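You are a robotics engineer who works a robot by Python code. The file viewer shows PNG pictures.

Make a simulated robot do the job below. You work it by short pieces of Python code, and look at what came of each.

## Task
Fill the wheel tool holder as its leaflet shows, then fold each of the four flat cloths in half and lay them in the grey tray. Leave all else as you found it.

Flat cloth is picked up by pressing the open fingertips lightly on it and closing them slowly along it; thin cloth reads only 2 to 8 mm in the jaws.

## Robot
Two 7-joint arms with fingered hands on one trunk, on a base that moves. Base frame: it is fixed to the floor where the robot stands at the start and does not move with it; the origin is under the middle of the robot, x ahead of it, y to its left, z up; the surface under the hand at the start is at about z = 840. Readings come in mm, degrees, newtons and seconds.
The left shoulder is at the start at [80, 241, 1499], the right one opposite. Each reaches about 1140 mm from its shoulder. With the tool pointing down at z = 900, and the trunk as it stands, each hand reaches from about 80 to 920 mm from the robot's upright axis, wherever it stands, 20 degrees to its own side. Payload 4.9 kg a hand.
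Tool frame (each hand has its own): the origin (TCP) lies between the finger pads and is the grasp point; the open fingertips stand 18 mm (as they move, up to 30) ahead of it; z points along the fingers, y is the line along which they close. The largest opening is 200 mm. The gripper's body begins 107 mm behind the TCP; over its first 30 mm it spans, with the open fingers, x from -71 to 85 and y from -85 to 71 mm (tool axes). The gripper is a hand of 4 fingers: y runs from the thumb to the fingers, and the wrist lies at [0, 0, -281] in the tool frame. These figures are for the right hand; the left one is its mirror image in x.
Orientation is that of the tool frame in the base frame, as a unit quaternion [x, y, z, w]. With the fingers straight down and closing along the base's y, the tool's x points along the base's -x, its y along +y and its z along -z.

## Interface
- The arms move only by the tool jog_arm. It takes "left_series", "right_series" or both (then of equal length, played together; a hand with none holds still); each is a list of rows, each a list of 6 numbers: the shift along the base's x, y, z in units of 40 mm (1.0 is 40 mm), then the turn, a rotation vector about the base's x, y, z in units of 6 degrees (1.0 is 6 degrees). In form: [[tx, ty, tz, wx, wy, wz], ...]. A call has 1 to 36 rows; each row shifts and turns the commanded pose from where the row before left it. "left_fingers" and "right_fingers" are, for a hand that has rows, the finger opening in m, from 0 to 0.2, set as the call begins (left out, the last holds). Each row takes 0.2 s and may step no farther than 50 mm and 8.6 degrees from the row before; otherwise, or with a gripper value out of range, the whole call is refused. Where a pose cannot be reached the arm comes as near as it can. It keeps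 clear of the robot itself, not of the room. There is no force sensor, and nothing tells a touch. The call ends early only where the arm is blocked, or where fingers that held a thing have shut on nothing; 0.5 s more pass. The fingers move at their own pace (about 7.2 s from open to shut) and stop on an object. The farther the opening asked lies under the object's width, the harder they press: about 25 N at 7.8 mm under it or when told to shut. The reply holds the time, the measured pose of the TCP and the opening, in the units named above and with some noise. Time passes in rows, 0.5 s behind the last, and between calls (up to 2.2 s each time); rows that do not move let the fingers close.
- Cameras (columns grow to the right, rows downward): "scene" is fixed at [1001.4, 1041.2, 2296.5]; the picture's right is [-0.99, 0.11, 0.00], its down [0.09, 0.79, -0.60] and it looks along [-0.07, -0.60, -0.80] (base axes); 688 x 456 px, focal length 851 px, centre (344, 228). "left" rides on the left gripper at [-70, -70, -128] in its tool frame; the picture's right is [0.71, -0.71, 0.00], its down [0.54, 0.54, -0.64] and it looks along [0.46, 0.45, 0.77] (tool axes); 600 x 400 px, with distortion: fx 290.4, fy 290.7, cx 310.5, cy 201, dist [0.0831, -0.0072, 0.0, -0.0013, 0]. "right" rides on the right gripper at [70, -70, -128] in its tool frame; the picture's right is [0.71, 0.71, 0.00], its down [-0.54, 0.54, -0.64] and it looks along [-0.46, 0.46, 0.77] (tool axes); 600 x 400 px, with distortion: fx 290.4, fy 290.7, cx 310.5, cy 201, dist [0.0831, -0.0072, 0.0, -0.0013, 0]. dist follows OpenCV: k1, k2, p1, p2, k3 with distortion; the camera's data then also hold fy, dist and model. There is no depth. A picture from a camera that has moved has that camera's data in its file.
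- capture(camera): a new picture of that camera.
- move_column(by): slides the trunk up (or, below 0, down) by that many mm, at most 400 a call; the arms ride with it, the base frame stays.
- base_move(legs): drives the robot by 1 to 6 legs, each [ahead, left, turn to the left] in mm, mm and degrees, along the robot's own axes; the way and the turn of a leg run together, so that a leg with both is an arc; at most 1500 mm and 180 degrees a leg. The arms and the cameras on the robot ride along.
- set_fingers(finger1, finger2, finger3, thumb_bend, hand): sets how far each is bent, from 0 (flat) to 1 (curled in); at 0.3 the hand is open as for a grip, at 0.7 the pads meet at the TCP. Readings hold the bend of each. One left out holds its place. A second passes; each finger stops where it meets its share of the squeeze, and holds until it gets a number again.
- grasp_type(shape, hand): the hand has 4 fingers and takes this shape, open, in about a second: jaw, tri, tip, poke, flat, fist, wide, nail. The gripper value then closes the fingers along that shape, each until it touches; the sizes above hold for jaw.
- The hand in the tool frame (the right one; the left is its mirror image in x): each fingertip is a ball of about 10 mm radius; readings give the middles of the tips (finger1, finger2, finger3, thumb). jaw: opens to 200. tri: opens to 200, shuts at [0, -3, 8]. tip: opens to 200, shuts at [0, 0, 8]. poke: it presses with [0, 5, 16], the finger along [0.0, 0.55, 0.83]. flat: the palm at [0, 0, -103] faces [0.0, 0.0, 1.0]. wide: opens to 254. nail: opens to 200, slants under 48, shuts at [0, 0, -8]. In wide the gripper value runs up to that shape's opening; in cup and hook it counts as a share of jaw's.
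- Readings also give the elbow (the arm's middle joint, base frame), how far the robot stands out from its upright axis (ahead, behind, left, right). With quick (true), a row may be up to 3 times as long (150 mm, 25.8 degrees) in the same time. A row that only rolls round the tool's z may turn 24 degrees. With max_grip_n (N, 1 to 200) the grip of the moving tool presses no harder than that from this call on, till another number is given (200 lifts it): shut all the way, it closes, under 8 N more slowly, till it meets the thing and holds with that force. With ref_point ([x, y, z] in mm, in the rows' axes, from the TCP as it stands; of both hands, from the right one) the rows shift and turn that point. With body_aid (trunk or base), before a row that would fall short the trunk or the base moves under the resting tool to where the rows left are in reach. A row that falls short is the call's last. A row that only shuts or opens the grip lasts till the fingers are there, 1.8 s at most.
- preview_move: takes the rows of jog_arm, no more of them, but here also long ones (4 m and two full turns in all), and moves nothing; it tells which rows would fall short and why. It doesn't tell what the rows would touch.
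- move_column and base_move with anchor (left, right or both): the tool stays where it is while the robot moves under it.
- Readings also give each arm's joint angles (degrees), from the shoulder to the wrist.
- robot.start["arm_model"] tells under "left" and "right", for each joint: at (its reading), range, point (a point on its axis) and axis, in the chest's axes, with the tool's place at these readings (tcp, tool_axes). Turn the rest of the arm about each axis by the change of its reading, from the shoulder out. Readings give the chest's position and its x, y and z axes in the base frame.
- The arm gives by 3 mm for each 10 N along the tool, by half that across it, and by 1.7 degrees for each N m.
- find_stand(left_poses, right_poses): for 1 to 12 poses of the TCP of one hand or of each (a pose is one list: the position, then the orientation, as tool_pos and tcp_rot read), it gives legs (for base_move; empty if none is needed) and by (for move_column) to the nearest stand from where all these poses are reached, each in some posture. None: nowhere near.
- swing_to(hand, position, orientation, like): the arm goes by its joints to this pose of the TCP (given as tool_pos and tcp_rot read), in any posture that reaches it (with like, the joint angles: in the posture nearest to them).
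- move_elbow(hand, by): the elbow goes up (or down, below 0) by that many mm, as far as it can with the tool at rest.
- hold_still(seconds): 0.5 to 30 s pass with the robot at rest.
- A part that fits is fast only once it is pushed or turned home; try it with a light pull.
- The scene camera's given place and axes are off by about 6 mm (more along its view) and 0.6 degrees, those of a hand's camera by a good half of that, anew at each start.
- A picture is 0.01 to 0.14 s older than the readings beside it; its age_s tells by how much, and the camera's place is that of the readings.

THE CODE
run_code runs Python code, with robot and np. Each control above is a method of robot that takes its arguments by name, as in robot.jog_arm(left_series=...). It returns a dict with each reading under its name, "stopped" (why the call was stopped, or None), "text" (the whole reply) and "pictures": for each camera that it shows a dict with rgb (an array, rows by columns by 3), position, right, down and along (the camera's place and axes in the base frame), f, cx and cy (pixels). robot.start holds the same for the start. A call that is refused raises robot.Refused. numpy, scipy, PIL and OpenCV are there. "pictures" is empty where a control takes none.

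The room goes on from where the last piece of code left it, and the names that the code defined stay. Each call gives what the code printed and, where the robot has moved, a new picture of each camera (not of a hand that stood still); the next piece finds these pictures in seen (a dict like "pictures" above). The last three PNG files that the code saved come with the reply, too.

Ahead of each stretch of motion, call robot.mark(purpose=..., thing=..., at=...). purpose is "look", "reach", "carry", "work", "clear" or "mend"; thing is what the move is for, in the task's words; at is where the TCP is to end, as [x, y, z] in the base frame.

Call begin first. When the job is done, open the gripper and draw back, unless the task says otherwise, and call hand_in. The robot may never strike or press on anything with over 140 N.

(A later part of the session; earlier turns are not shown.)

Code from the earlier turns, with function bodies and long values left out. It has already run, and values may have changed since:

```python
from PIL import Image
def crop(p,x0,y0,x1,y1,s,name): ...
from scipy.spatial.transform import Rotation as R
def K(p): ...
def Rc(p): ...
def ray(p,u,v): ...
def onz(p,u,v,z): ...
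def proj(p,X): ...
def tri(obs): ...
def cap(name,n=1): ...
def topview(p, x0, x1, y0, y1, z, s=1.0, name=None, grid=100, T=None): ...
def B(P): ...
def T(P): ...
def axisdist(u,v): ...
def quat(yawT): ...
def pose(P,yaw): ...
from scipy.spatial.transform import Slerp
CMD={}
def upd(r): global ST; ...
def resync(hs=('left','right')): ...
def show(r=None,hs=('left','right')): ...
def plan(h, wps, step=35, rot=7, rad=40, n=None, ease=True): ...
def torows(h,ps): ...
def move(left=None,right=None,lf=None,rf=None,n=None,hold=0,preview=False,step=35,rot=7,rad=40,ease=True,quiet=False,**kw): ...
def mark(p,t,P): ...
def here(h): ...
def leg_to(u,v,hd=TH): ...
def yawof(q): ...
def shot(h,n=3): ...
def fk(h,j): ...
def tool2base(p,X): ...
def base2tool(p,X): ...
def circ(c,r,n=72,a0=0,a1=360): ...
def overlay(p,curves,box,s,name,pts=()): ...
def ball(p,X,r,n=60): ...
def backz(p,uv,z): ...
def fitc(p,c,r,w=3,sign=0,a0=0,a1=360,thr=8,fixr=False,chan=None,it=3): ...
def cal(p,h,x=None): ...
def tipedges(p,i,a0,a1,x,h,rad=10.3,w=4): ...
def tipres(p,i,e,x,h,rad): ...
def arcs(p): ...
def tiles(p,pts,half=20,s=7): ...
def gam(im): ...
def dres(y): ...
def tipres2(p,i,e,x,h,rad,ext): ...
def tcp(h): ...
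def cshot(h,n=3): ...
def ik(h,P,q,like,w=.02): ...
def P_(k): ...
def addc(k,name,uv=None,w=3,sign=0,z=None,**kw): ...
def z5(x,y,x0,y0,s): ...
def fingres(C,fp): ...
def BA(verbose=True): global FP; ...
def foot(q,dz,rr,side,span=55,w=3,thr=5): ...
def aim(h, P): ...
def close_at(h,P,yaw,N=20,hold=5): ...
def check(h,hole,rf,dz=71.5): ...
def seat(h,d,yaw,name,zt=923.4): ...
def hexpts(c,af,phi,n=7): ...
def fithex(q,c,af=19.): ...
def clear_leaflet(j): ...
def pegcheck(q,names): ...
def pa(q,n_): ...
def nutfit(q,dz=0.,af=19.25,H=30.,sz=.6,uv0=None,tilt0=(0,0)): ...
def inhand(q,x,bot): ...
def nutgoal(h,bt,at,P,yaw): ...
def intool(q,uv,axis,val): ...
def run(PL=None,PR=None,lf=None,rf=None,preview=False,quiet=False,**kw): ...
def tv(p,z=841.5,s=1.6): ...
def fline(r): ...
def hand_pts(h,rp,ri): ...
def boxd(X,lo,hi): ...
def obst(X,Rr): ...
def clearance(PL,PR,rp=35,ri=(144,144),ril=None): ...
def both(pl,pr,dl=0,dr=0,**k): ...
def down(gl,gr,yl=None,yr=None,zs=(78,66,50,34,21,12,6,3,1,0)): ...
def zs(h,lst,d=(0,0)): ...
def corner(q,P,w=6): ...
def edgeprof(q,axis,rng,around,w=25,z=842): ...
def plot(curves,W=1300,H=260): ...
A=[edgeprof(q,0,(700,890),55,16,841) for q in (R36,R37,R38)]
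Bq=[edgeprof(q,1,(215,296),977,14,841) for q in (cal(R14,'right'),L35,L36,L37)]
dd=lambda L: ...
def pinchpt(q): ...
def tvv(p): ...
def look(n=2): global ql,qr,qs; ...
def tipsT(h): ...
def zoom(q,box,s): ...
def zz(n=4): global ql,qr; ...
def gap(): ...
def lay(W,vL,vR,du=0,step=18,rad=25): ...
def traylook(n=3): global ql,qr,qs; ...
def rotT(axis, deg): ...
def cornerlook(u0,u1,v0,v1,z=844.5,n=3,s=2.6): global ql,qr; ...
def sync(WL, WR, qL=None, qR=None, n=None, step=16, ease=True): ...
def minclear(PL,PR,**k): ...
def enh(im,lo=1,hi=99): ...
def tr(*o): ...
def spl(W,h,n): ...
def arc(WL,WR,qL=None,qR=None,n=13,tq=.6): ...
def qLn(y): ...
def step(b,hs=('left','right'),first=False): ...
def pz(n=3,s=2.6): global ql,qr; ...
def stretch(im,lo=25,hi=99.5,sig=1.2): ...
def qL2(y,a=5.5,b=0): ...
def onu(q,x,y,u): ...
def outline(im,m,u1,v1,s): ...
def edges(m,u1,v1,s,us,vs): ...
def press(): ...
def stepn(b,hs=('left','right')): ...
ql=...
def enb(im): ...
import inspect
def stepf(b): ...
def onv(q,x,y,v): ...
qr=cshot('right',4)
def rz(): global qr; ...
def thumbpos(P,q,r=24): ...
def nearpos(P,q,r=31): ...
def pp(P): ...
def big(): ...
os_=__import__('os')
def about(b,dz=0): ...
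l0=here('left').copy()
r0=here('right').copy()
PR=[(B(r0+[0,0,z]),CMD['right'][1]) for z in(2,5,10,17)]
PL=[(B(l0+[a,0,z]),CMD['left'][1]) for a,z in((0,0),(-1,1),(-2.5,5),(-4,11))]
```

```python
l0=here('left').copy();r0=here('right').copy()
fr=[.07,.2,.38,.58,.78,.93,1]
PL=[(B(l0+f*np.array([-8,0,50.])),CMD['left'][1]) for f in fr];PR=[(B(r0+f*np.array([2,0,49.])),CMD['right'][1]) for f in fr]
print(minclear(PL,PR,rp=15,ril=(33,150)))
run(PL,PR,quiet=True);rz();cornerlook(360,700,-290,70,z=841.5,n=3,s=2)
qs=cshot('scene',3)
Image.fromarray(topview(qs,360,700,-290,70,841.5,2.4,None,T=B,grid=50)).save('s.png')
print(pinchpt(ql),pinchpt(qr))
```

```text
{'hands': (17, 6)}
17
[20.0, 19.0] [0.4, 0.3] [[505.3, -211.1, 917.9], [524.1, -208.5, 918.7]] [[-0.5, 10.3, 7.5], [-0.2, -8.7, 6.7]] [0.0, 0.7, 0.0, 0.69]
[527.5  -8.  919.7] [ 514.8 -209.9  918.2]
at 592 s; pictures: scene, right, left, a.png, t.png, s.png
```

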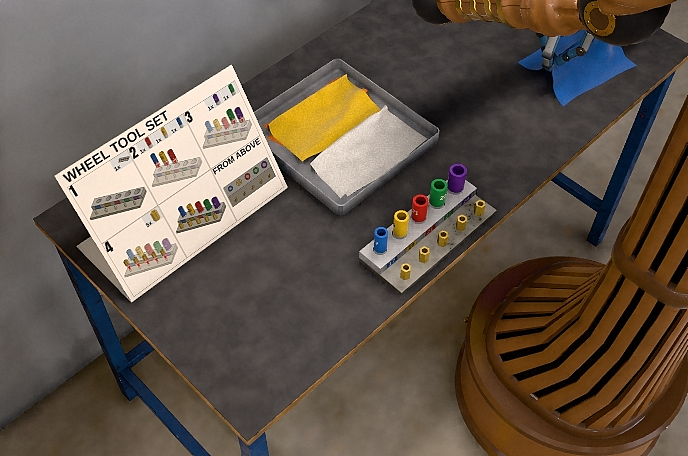

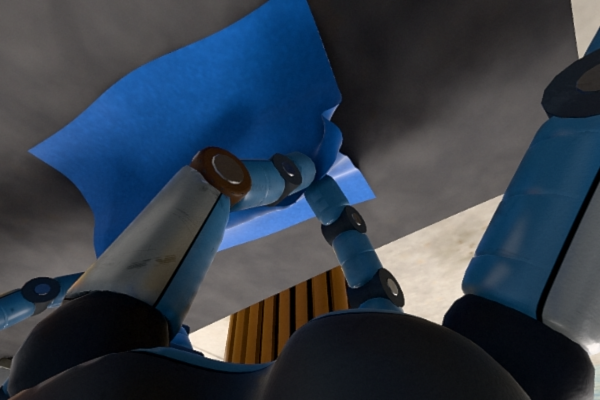

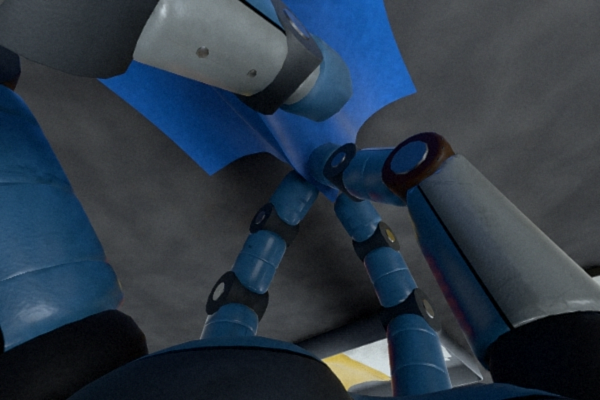

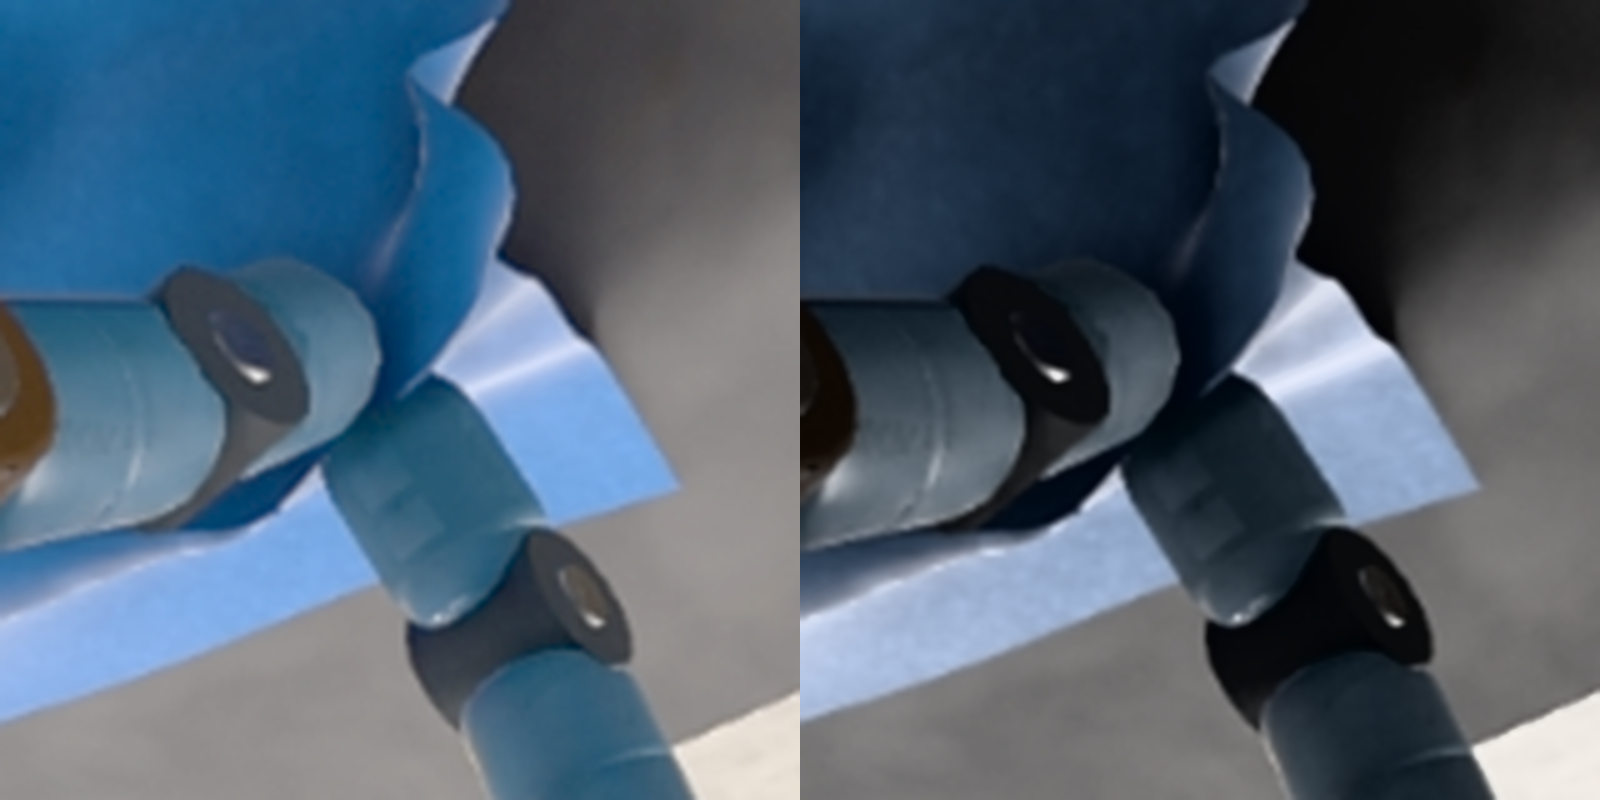

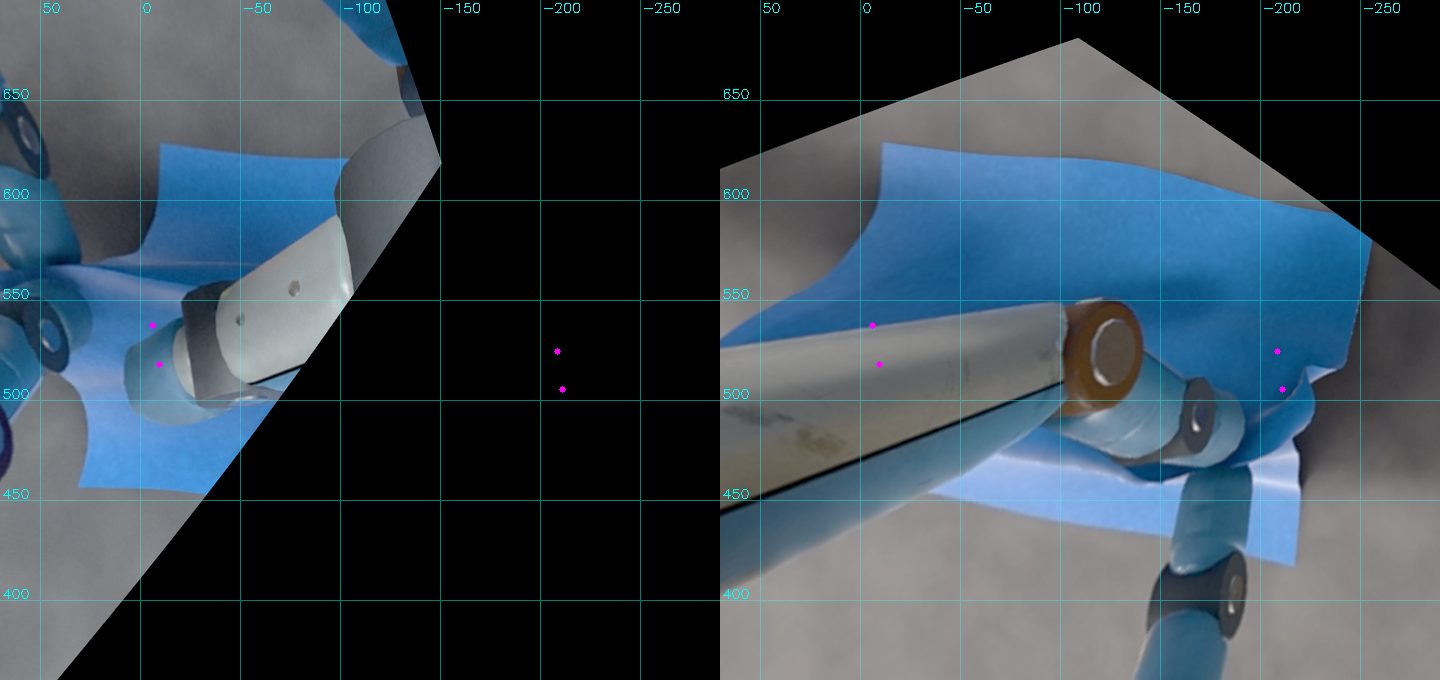

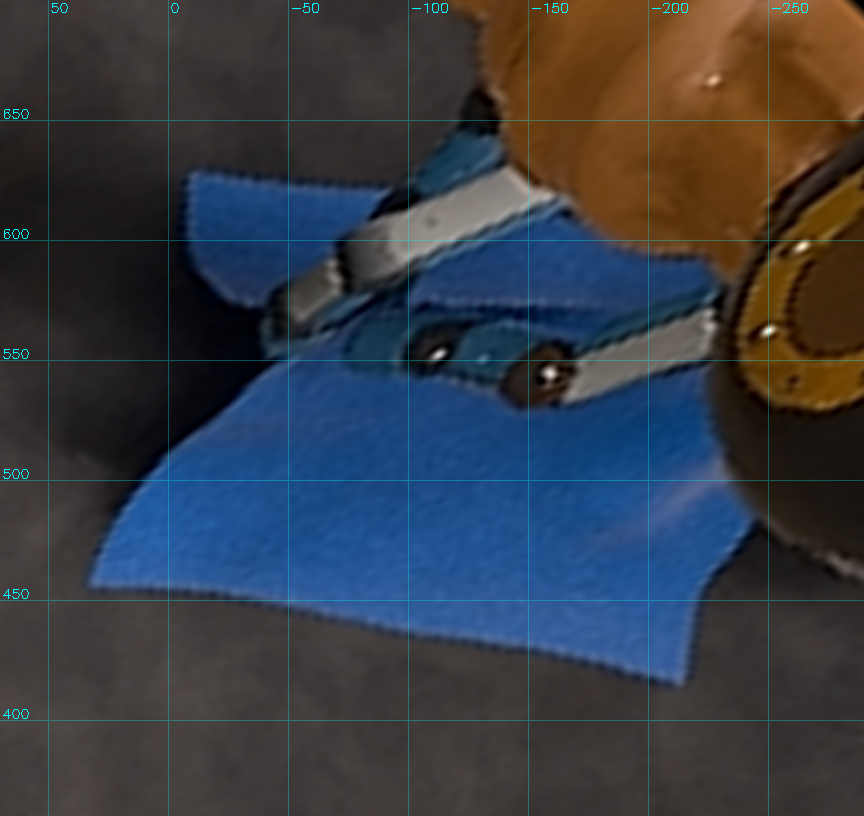

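```python
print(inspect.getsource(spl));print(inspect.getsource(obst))
l0=here('left').copy();r0=here('right').copy();print(l0,r0)
qLc=qL2(-80,5.5,0);qRc=quat(100)
WL=[l0+[-1,0,40],np.array([526,2,1015.]),np.array([548,80,1055.]),np.array([596,300,1066.]),np.array([612,500,1064.]),np.array([612,587,1060.])]
WR=[r0+[3,0,40],np.array([526,-202.5,1015.]),np.array([549,-124.5,1055.]),np.array([598,95.5,1066.]),np.array([614,295.5,1064.]),np.array([614,382.5,1060.])]
PL,PR=arc(WL,WR,qLc,qRc,n=30,tq=.3)
A=np.array([T(p) for p,q in PL]);Bq=np.array([T(p) for p,q in PR])
print(np.c_[A,np.linalg.norm(np.diff(np.vstack([l0,A]),axis=0),axis=1),np.linalg.norm(A-Bq,axis=1),(A-Bq)[:,0]].round(1))
print(minclear(PL,PR,rp=15,ril=(33,150)));run(PL,PR,preview=True)
```

```text
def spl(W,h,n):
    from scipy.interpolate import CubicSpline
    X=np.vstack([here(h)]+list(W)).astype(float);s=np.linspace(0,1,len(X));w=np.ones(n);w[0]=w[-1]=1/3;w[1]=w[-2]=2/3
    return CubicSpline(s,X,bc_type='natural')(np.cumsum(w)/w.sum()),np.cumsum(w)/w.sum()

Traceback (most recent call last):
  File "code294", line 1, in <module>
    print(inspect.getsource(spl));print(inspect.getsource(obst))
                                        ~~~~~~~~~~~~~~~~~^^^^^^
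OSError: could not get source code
at 592 s; pictures: none, as the robot has not moved
```

```python
from scipy.interpolate import PchipInterpolator,CubicSpline
l0=here('left').copy();r0=here('right').copy();print(l0,r0)
qLc=qL2(-80,5.5,0);qRc=quat(100)
WL=np.array([l0,l0+[-1,0,45],[526,0,1015.],[540,50,1052.],[572,170,1065.],[598,320,1066.],[612,480,1063.],[612,587,1060.]])
off=np.array([r0-l0,[-5,-204.5,0],[0,-204.5,0],[1,-204.5,0],[2,-204.5,0],[2,-204.5,0],[2,-204.5,0],[2,-204.5,0]])
s=np.r_[0,np.cumsum(np.linalg.norm(np.diff(WL,axis=0),axis=1))]
w=np.array([4,9,14,17,19,20,21,22,24,26,28,30,32,34,35,36,36,36,36,36,35,33,31,28,24,20,15,10,5.]);t=np.cumsum(w)/w.sum()*s[-1];t[-1]=s[-1]
A=PchipInterpolator(s,WL)(t);Bq=A+PchipInterpolator(s,off)(t)
slL=Slerp([0,1],R.concatenate([CMD['left'][1],qLc]));slR=Slerp([0,1],R.concatenate([CMD['right'][1],qRc]))
PL=[(B(a),slL(min(1,x/120))) for a,x in zip(A,t)];PR=[(B(a),slR(min(1,x/120))) for a,x in zip(Bq,t)]
print(np.c_[A,np.linalg.norm(np.diff(np.vstack([l0,A]),axis=0),axis=1),np.linalg.norm(A-Bq,axis=1),(A-Bq)[:,0]].round(1))
print(minclear(PL,PR,rp=15,ril=(33,150)));run(PL,PR,preview=True)
```

```text
[525.9  -7.5 925.1] [ 515.9 -212.   925.1]
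[[ 525.7   -7.5  929.     3.9  204.7    9.6]
 [ 525.4   -7.5  937.9    8.8  204.7    8.6]
 [ 525.1   -7.5  951.5   13.7  204.6    7.1]
 [ 524.9   -7.5  968.1   16.5  204.6    5.2]
 [ 525.1   -6.3  987.4   19.3  204.5    2.9]
 [ 525.6   -2.4 1007.1   20.1  204.5    0.6]
 [ 527.1    4.6 1023.2   17.6  204.5   -0.3]
 [ 531.6   20.8 1038.3   22.6  204.5   -0.6]
 [ 538.    43.  1049.9   25.9  204.5   -0.9]
 [ 544.3   65.4 1055.1   23.9  204.5   -1.2]
 [ 551.6   91.  1059.2   26.9  204.5   -1.5]
 [ 559.6  119.8 1062.4   30.   204.5   -1.8]
 [ 567.7  150.9 1064.5   32.2  204.5   -2. ]
 [ 574.8  183.4 1065.2   33.3  204.5   -2. ]
 [ 581.6  216.9 1065.5   34.2  204.5   -2. ]
 [ 587.9  251.5 1065.8   35.2  204.5   -2. ]
 [ 593.5  286.3 1065.9   35.2  204.5   -2. ]
 [ 598.1  321.1 1066.    35.1  204.5   -2. ]
 [ 602.3  356.  1065.8   35.1  204.5   -2. ]
 [ 606.4  391.  1065.1   35.2  204.5   -2. ]
 [ 609.6  425.1 1064.4   34.2  204.5   -2. ]
 [ 611.6  457.2 1063.5   32.2  204.5   -2. ]
 [ 612.   487.4 1062.8   30.2  204.5   -2. ]
 [ 612.   514.7 1062.1   27.3  204.5   -2. ]
 [ 612.   538.2 1061.5   23.4  204.5   -2. ]
 [ 612.   557.7 1060.9   19.5  204.5   -2. ]
 [ 612.   572.3 1060.5   14.7  204.5   -2. ]
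 [ 612.   582.1 1060.2    9.8  204.5   -2. ]
 [ 612.   587.  1060.     4.9  204.5   -2. ]]
{'hands': (10, 10)}
10
every row is in reach
left fingertips at the last pose, as now bent (base frame): [[740.0, -235.0, 1063.0], [849.0, -129.0, 1055.0], [863.0, -99.0, 1056.0], [834.0, -116.0, 1054.0]]
right fingertips at the last pose, as now bent (base frame): [[578.0, -360.0, 1081.0], [673.0, -240.0, 1052.0], [783.0, -132.0, 1081.0], [687.0, -253.0, 1053.0]]
at 592 s; pictures: scene
```

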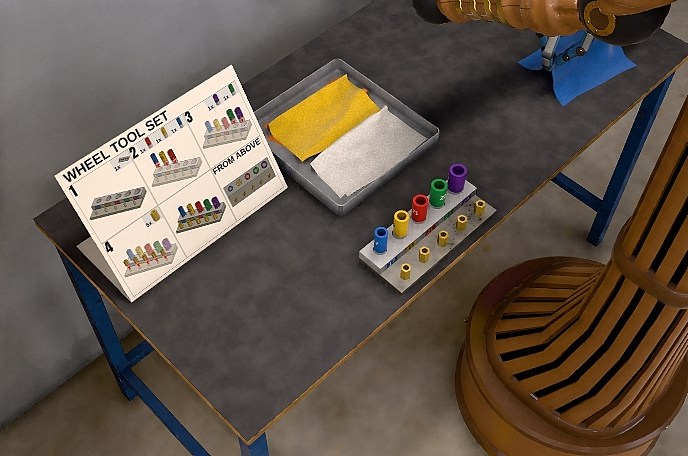

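```python
mark('carry','blue cloth',[614,382.5,1060])
run(PL,PR,quiet=True);print(gap(),here('left'),here('right'))
ql=cshot('left',3);qr=cshot('right',3);qs=cshot('scene',4)
Image.fromarray(np.hstack([gam(ql['rgb']),gam(qr['rgb'])])).save('t.png')
Image.fromarray(zoom(qs,(250,0,480,230),5)).save('s.png')
print(pinchpt(ql),pinchpt(qr))
```

```text
[20.0, 18.9] [ 612.  587. 1060.] [ 614.   382.5 1060. ]
[ 613.8  586.5 1054.9] [ 612.4  385.4 1053.1]
at 599 s; pictures: scene, right, left, t.png, s.png
```

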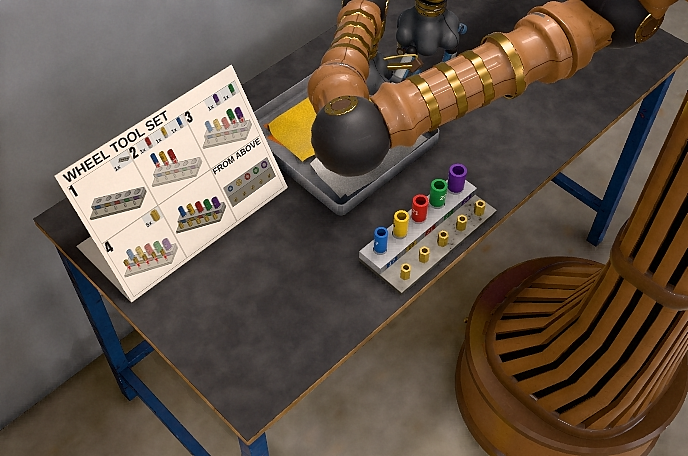

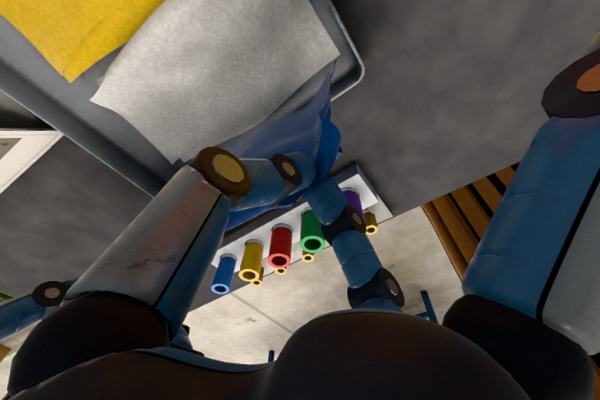

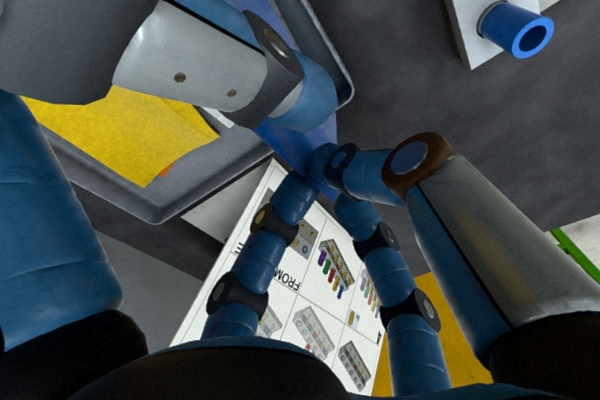

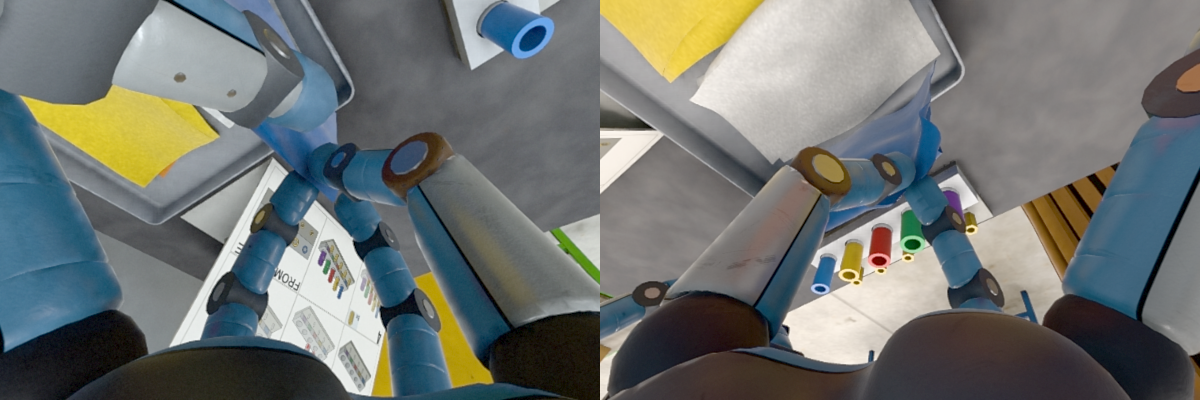

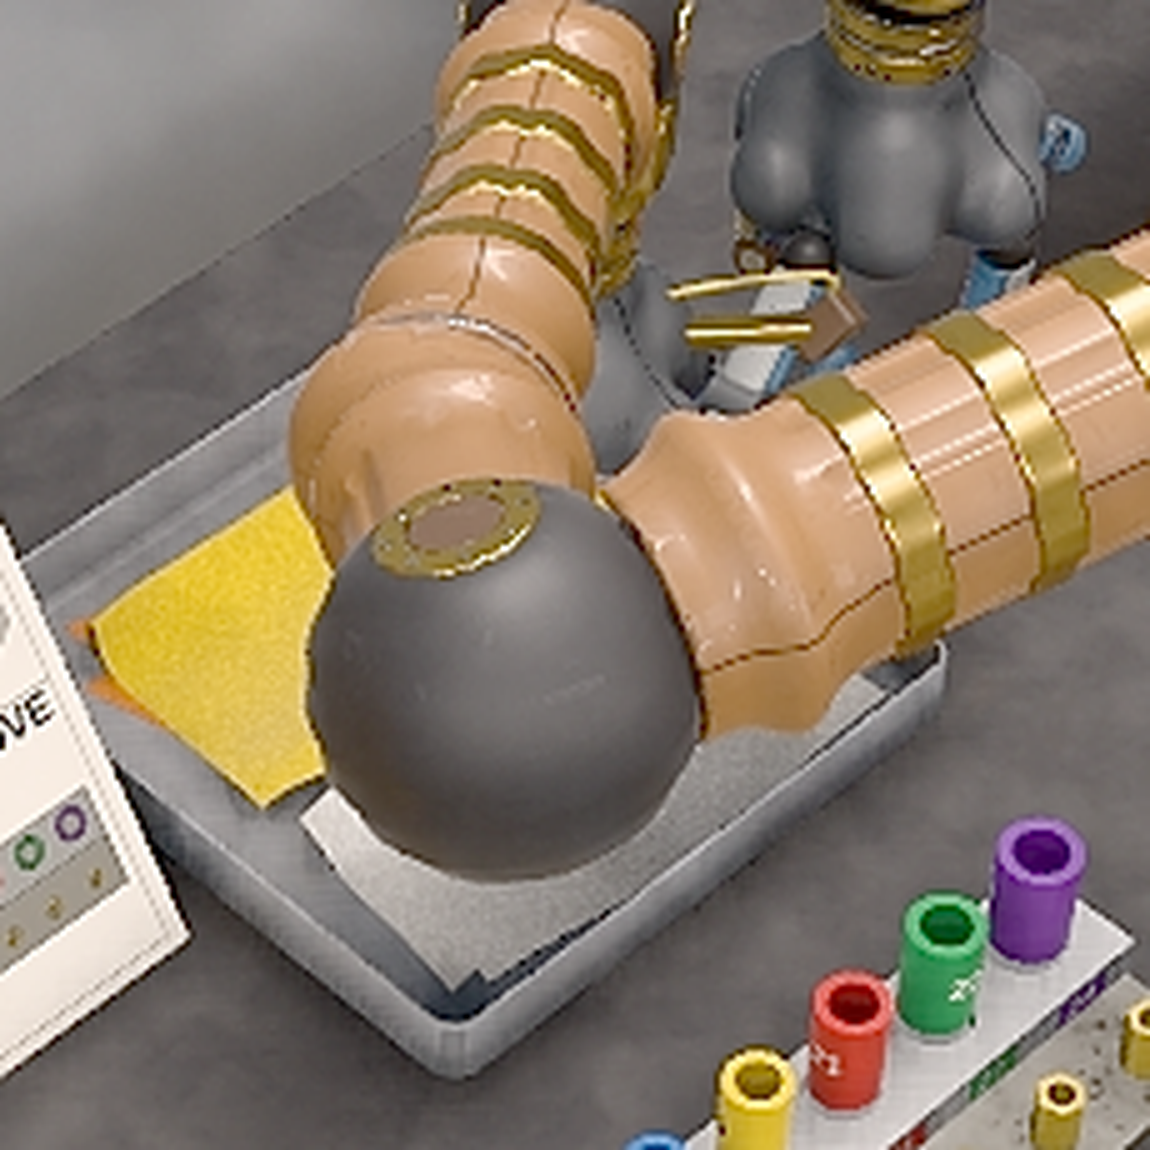

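```python
ql=cshot('left',5);qr=cshot('right',5)
Image.fromarray(np.hstack([zoom(ql,(210,0,370,200),4.5),zoom(qr,(200,40,360,240),4.5)])).save('t.png')
print(T(np.array(ql['position'])),T(np.array(qr['position'])))
for px in[(336,61),(300,88),(270,114),(240,136),(222,147)]:
    print(px,[T(onz(qr,*px,z)).round(0).tolist() for z in(905,915,925)])
```

```text
[ 563.8  497.7 1179. ] [ 696.8  325.2 1195.2]
(336, 61) [[622.0, 349.0, 905.0], [624.0, 348.0, 915.0], [627.0, 347.0, 925.0]]
(300, 88) [[621.0, 390.0, 905.0], [624.0, 388.0, 915.0], [627.0, 386.0, 925.0]]
(270, 114) [[618.0, 431.0, 905.0], [621.0, 427.0, 915.0], [623.0, 424.0, 925.0]]
(240, 136) [[618.0, 474.0, 905.0], [620.0, 469.0, 915.0], [623.0, 464.0, 925.0]]
(222, 147) [[619.0, 500.0, 905.0], [622.0, 494.0, 915.0], [624.0, 488.0, 925.0]]
at 599 s; pictures: t.png
```

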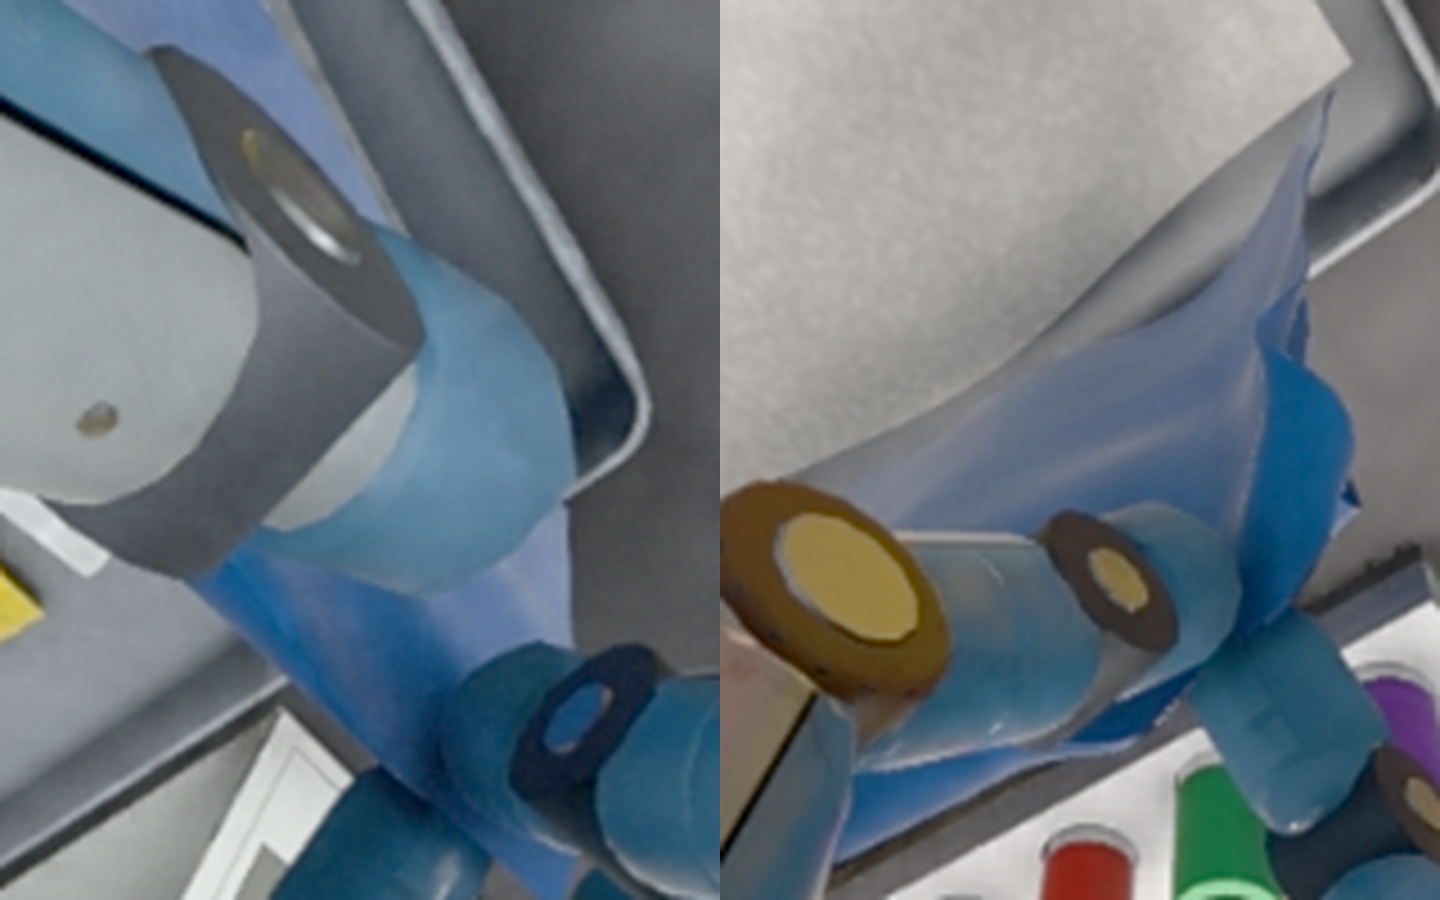

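```python
for px in[(269,1),(280,25),(290,48),(336.5,112),(337,140)]:
    print(px,[T(onz(ql,*px,z)).round(0).tolist() for z in(915,925,940)])
print('white NR',T(onz(qr,200+(1350-720)/4.5,40+62/4.5,850)).round(0))
Image.fromarray(np.hstack([gam(topview(q,560,800,320,660,848,2.2,None,T=B,grid=50)) for q in(ql,qr)])).save('t.png')
Image.fromarray(topview(qs,560,800,320,660,848,3,None,T=B,grid=50)).save('s.png')
for v in(583,587,590):
  for z in(878,884,890):
    print(v,z,end=' ');minclear([(B(np.array([730,v,z])),qLc)],[(B(np.array([732,v-204.5,z])),qRc)],rp=15,ril=(33,150))
```

```text
(269, 1) [[603.0, 530.0, 915.0], [601.0, 529.0, 925.0], [599.0, 527.0, 940.0]]
(280, 25) [[606.0, 546.0, 915.0], [604.0, 544.0, 925.0], [602.0, 541.0, 940.0]]
(290, 48) [[609.0, 563.0, 915.0], [607.0, 561.0, 925.0], [605.0, 557.0, 940.0]]
(336.5, 112) [[607.0, 634.0, 915.0], [605.0, 629.0, 925.0], [603.0, 621.0, 940.0]]
(337, 140) [[622.0, 661.0, 915.0], [620.0, 655.0, 925.0], [617.0, 646.0, 940.0]]
white NR [611. 346. 850.]
583 878 {'l_tray': (5, 0), 'l_leaflet': (34, 0), 'r_tray': (26, 0), 'hands': (10, 0)}
583 884 {'l_tray': (10, 0), 'l_leaflet': (36, 0), 'r_tray': (28, 0), 'hands': (10, 0)}
583 890 {'l_tray': (14, 0), 'l_leaflet': (38, 0), 'r_tray': (30, 0), 'hands': (10, 0)}
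587 878 {'l_tray': (3, 0), 'l_leaflet': (31, 0), 'r_tray': (30, 0), 'hands': (10, 0)}
587 884 {'l_tray': (7, 0), 'l_leaflet': (33, 0), 'r_tray': (32, 0), 'hands': (10, 0)}
587 890 {'l_tray': (11, 0), 'l_leaflet': (35, 0), 'r_tray': (34, 0), 'hands': (10, 0)}
590 878 {'l_tray': (1, 0), 'l_leaflet': (29, 0), 'r_tray': (33, 0), 'hands': (10, 0)}
590 884 {'l_tray': (5, 0), 'l_leaflet': (31, 0), 'r_tray': (35, 0), 'hands': (10, 0)}
590 890 {'l_tray': (9, 0), 'l_leaflet': (33, 0), 'r_tray': (37, 0), 'hands': (10, 0)}
at 599 s; pictures: t.png, s.png
```

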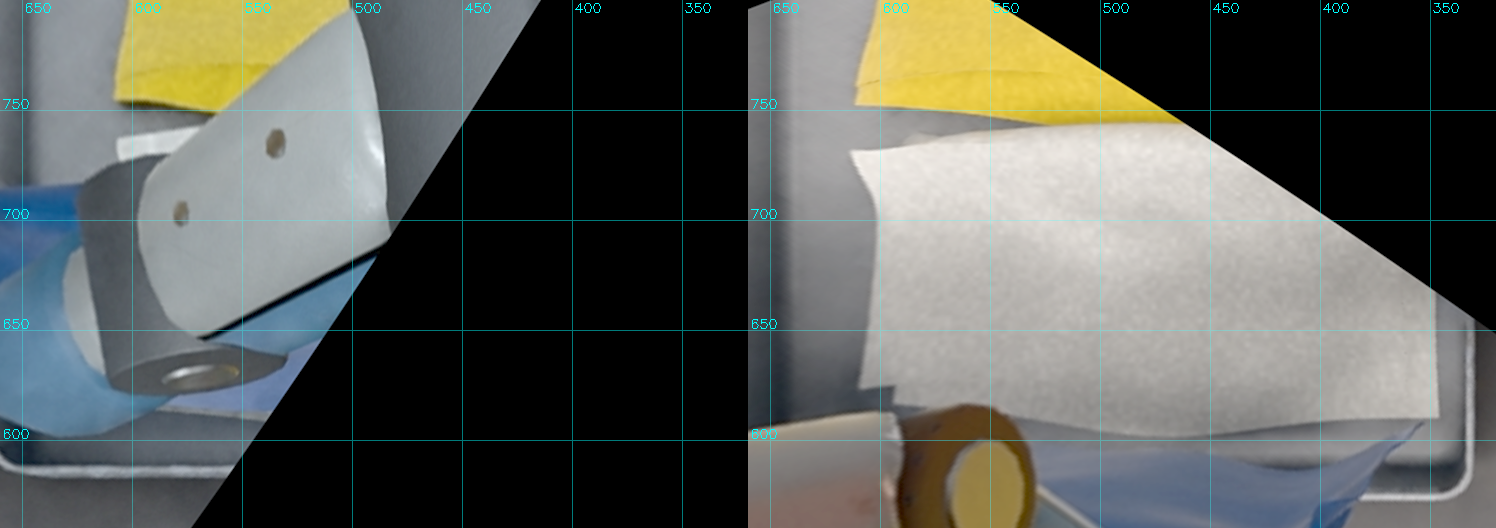

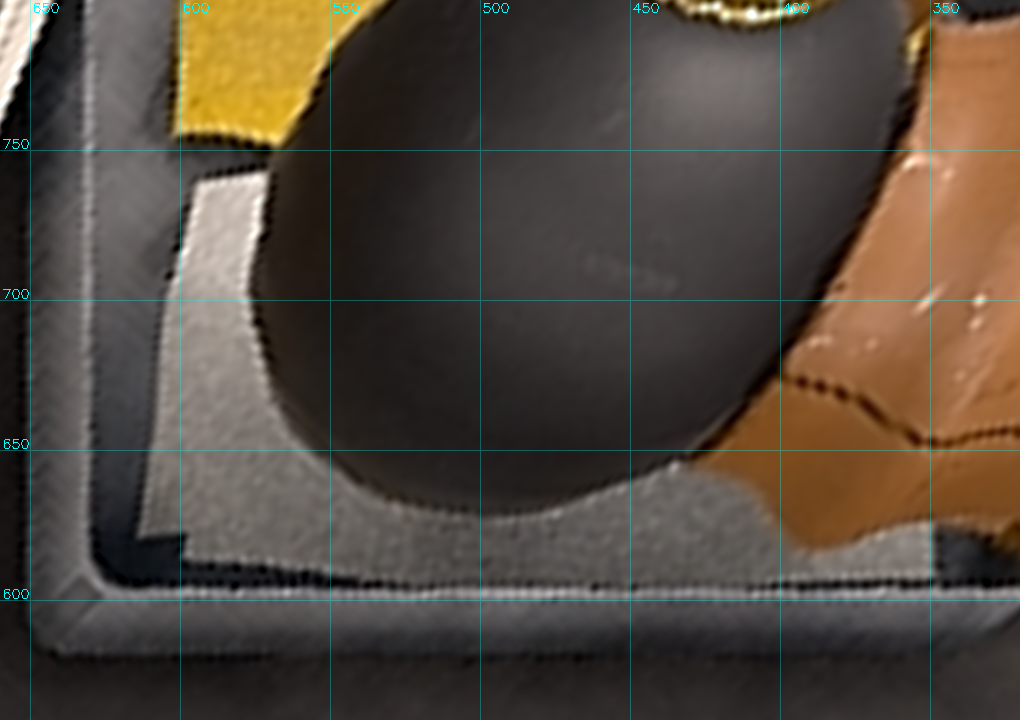

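```python
mark('carry','blue cloth',[737,381,888])
def path(PLu,PRu,vl=585.5,qa=None,qb=None):
    n=len(PLu);sa=Slerp([0,1],R.concatenate([CMD['left'][1],qa if qa is not None else CMD['left'][1]]));sb=Slerp([0,1],R.concatenate([CMD['right'][1],qb if qb is not None else CMD['right'][1]]))
    v0=here('left')[1]
    vv=[v0+(vl-v0)*min(1,(i+1)/4) for i in range(n)]
    return [(B(np.array([u-1.8,v,z])),sa((i+1)/n)) for i,((u,z),v) in enumerate(zip(PLu,vv))],[(B(np.array([u+1.6,v-204.5,z])),sb((i+1)/n)) for i,((u,z),v) in enumerate(zip(PRu,vv))]
Lp=[(613.8,1056),(613.5,1047),(613,1035),(611.5,1022),(609.5,1010),(608,1000),(608,993),(612,989.5),(619,987),(626,983),(632,977),(637,971)]
Rp=[(612.4,1056),(612,1047),(610.5,1035),(608,1022),(605,1010),(603,999),(602.5,991),(607,987),(615,984.5),(623,981),(630,976),(636,971)]
PL,PR=path(Lp,Rp)
print(minclear(PL,PR,rp=15,ril=(33,150)));run(PL,PR,quiet=True);print(gap())
def hl():
    global ql,qr
    ql=cshot('left',4);qr=cshot('right',4)
    Image.fromarray(np.hstack([zoom(ql,(200,0,420,200),3.6),zoom(qr,(190,30,410,230),3.6)])).save('a.png')
    Image.fromarray(np.hstack([gam(topview(q,560,800,320,660,850,2.2,None,T=B,grid=50)) for q in(ql,qr)])).save('t.png')
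hl()
```

```text
{'hands': (10, 11)}
10
[20.0, 18.9]
at 602 s; pictures: scene, right, left, a.png, t.png
```

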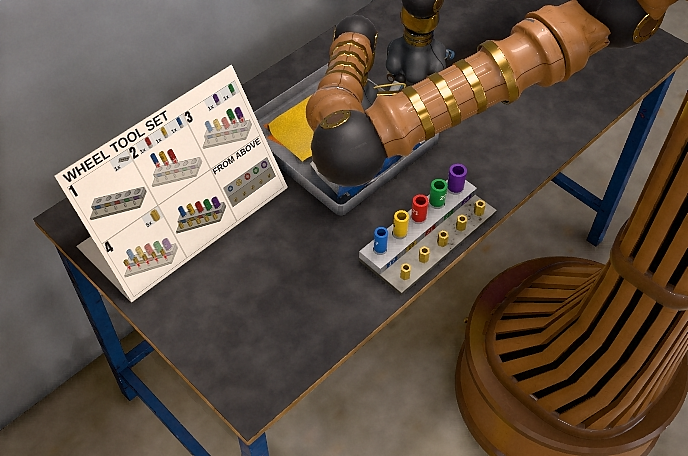

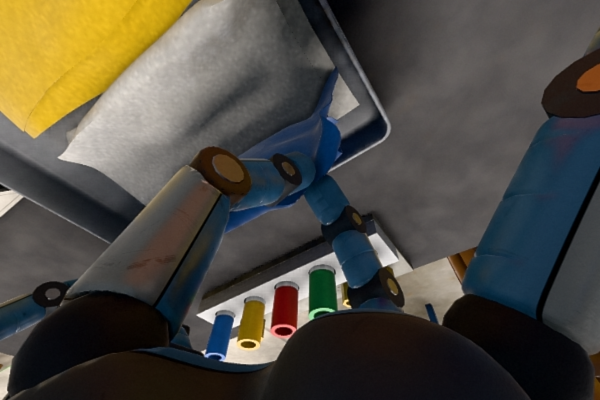

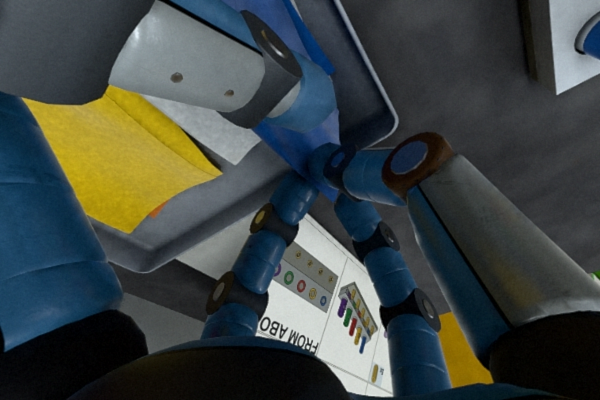

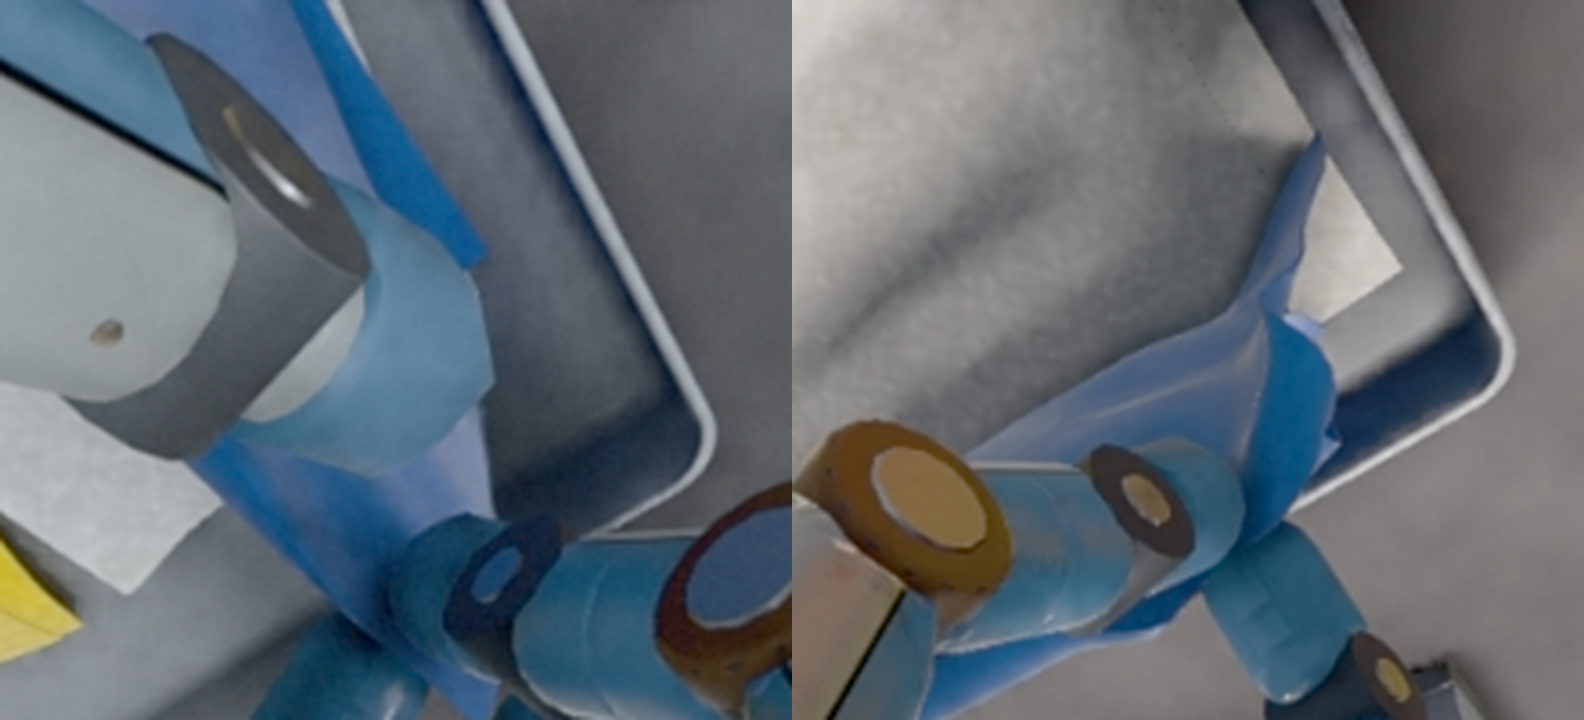

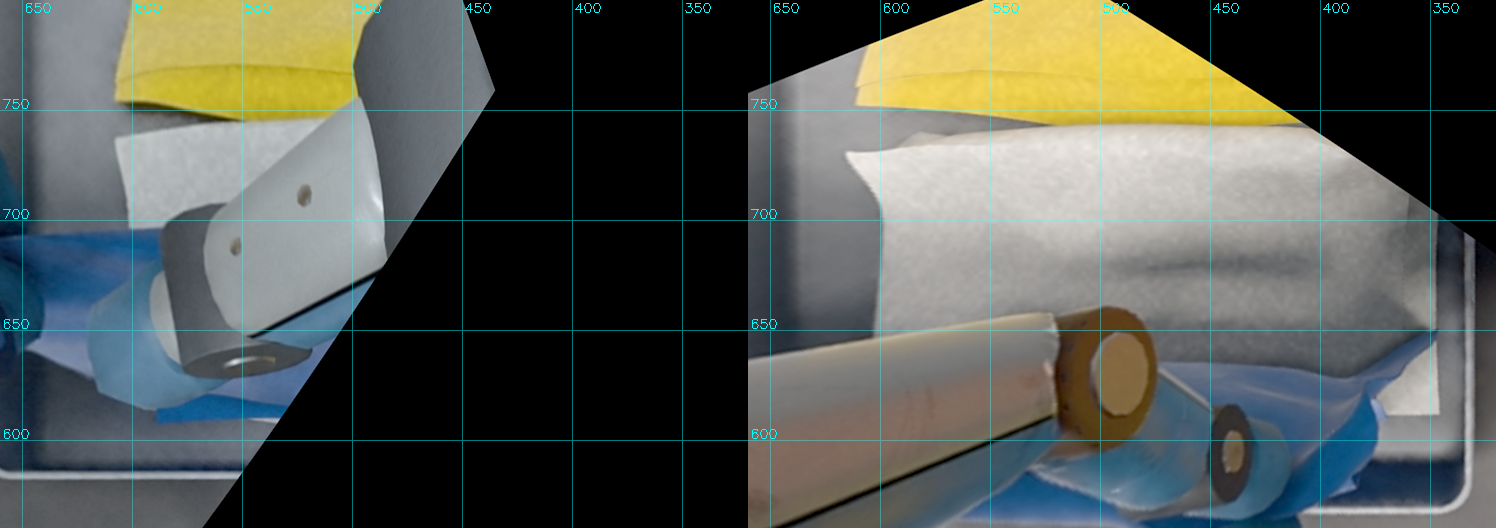

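```python
qr=cshot('right',8);qs=cshot('scene',6)
Image.fromarray(zoom(qr,(290,50,390,190),8)).save('a.png')
Image.fromarray(zoom(qs,(300,110,450,220),9)).save('s.png')
print(T(np.array(qs['position'])),T(np.array(qr['position'])),pinchpt(qr),pinchpt(ql))
show()
```

```text
[-201.  1426.1 2288.9] [ 720.3  323.9 1106.4] [635.9 383.9 964.2] [636.5 585.2 965.7]
left T [638.  585.4 971.3] cmd [635.2 585.5 971. ] yaw/tilt [-80.1   5.4] open 137.1 elbow [ 366.3  840.7 1388. ] j [75.5, 78.2, -117.5, 120.7, 62.0, -78.3, 62.6]
   tips [[-149.6, 0.3, -17.5], [0.2, 10.2, 5.2], [32.2, 0.4, 7.5], [-0.5, -9.7, 6.7]] [0.0, 0.71, 0.61, 0.69]
right T [636.7 383.2 971.2] cmd [637.6 381.  971. ] yaw/tilt [100.2   0.3] open 140.8 elbow [ 644.7  -22.7 1352. ] j [1.4, 72.2, -103.9, 94.6, 70.7, -78.2, -92.8]
   tips [[153.2, 0.1, -19.8], [-1.7, 10.1, 7.8], [-153.6, 0.2, -20.7], [-0.2, -8.7, 6.7]] [0.0, 0.7, 0.0, 0.69]
at 602 s; pictures: a.png, s.png
```

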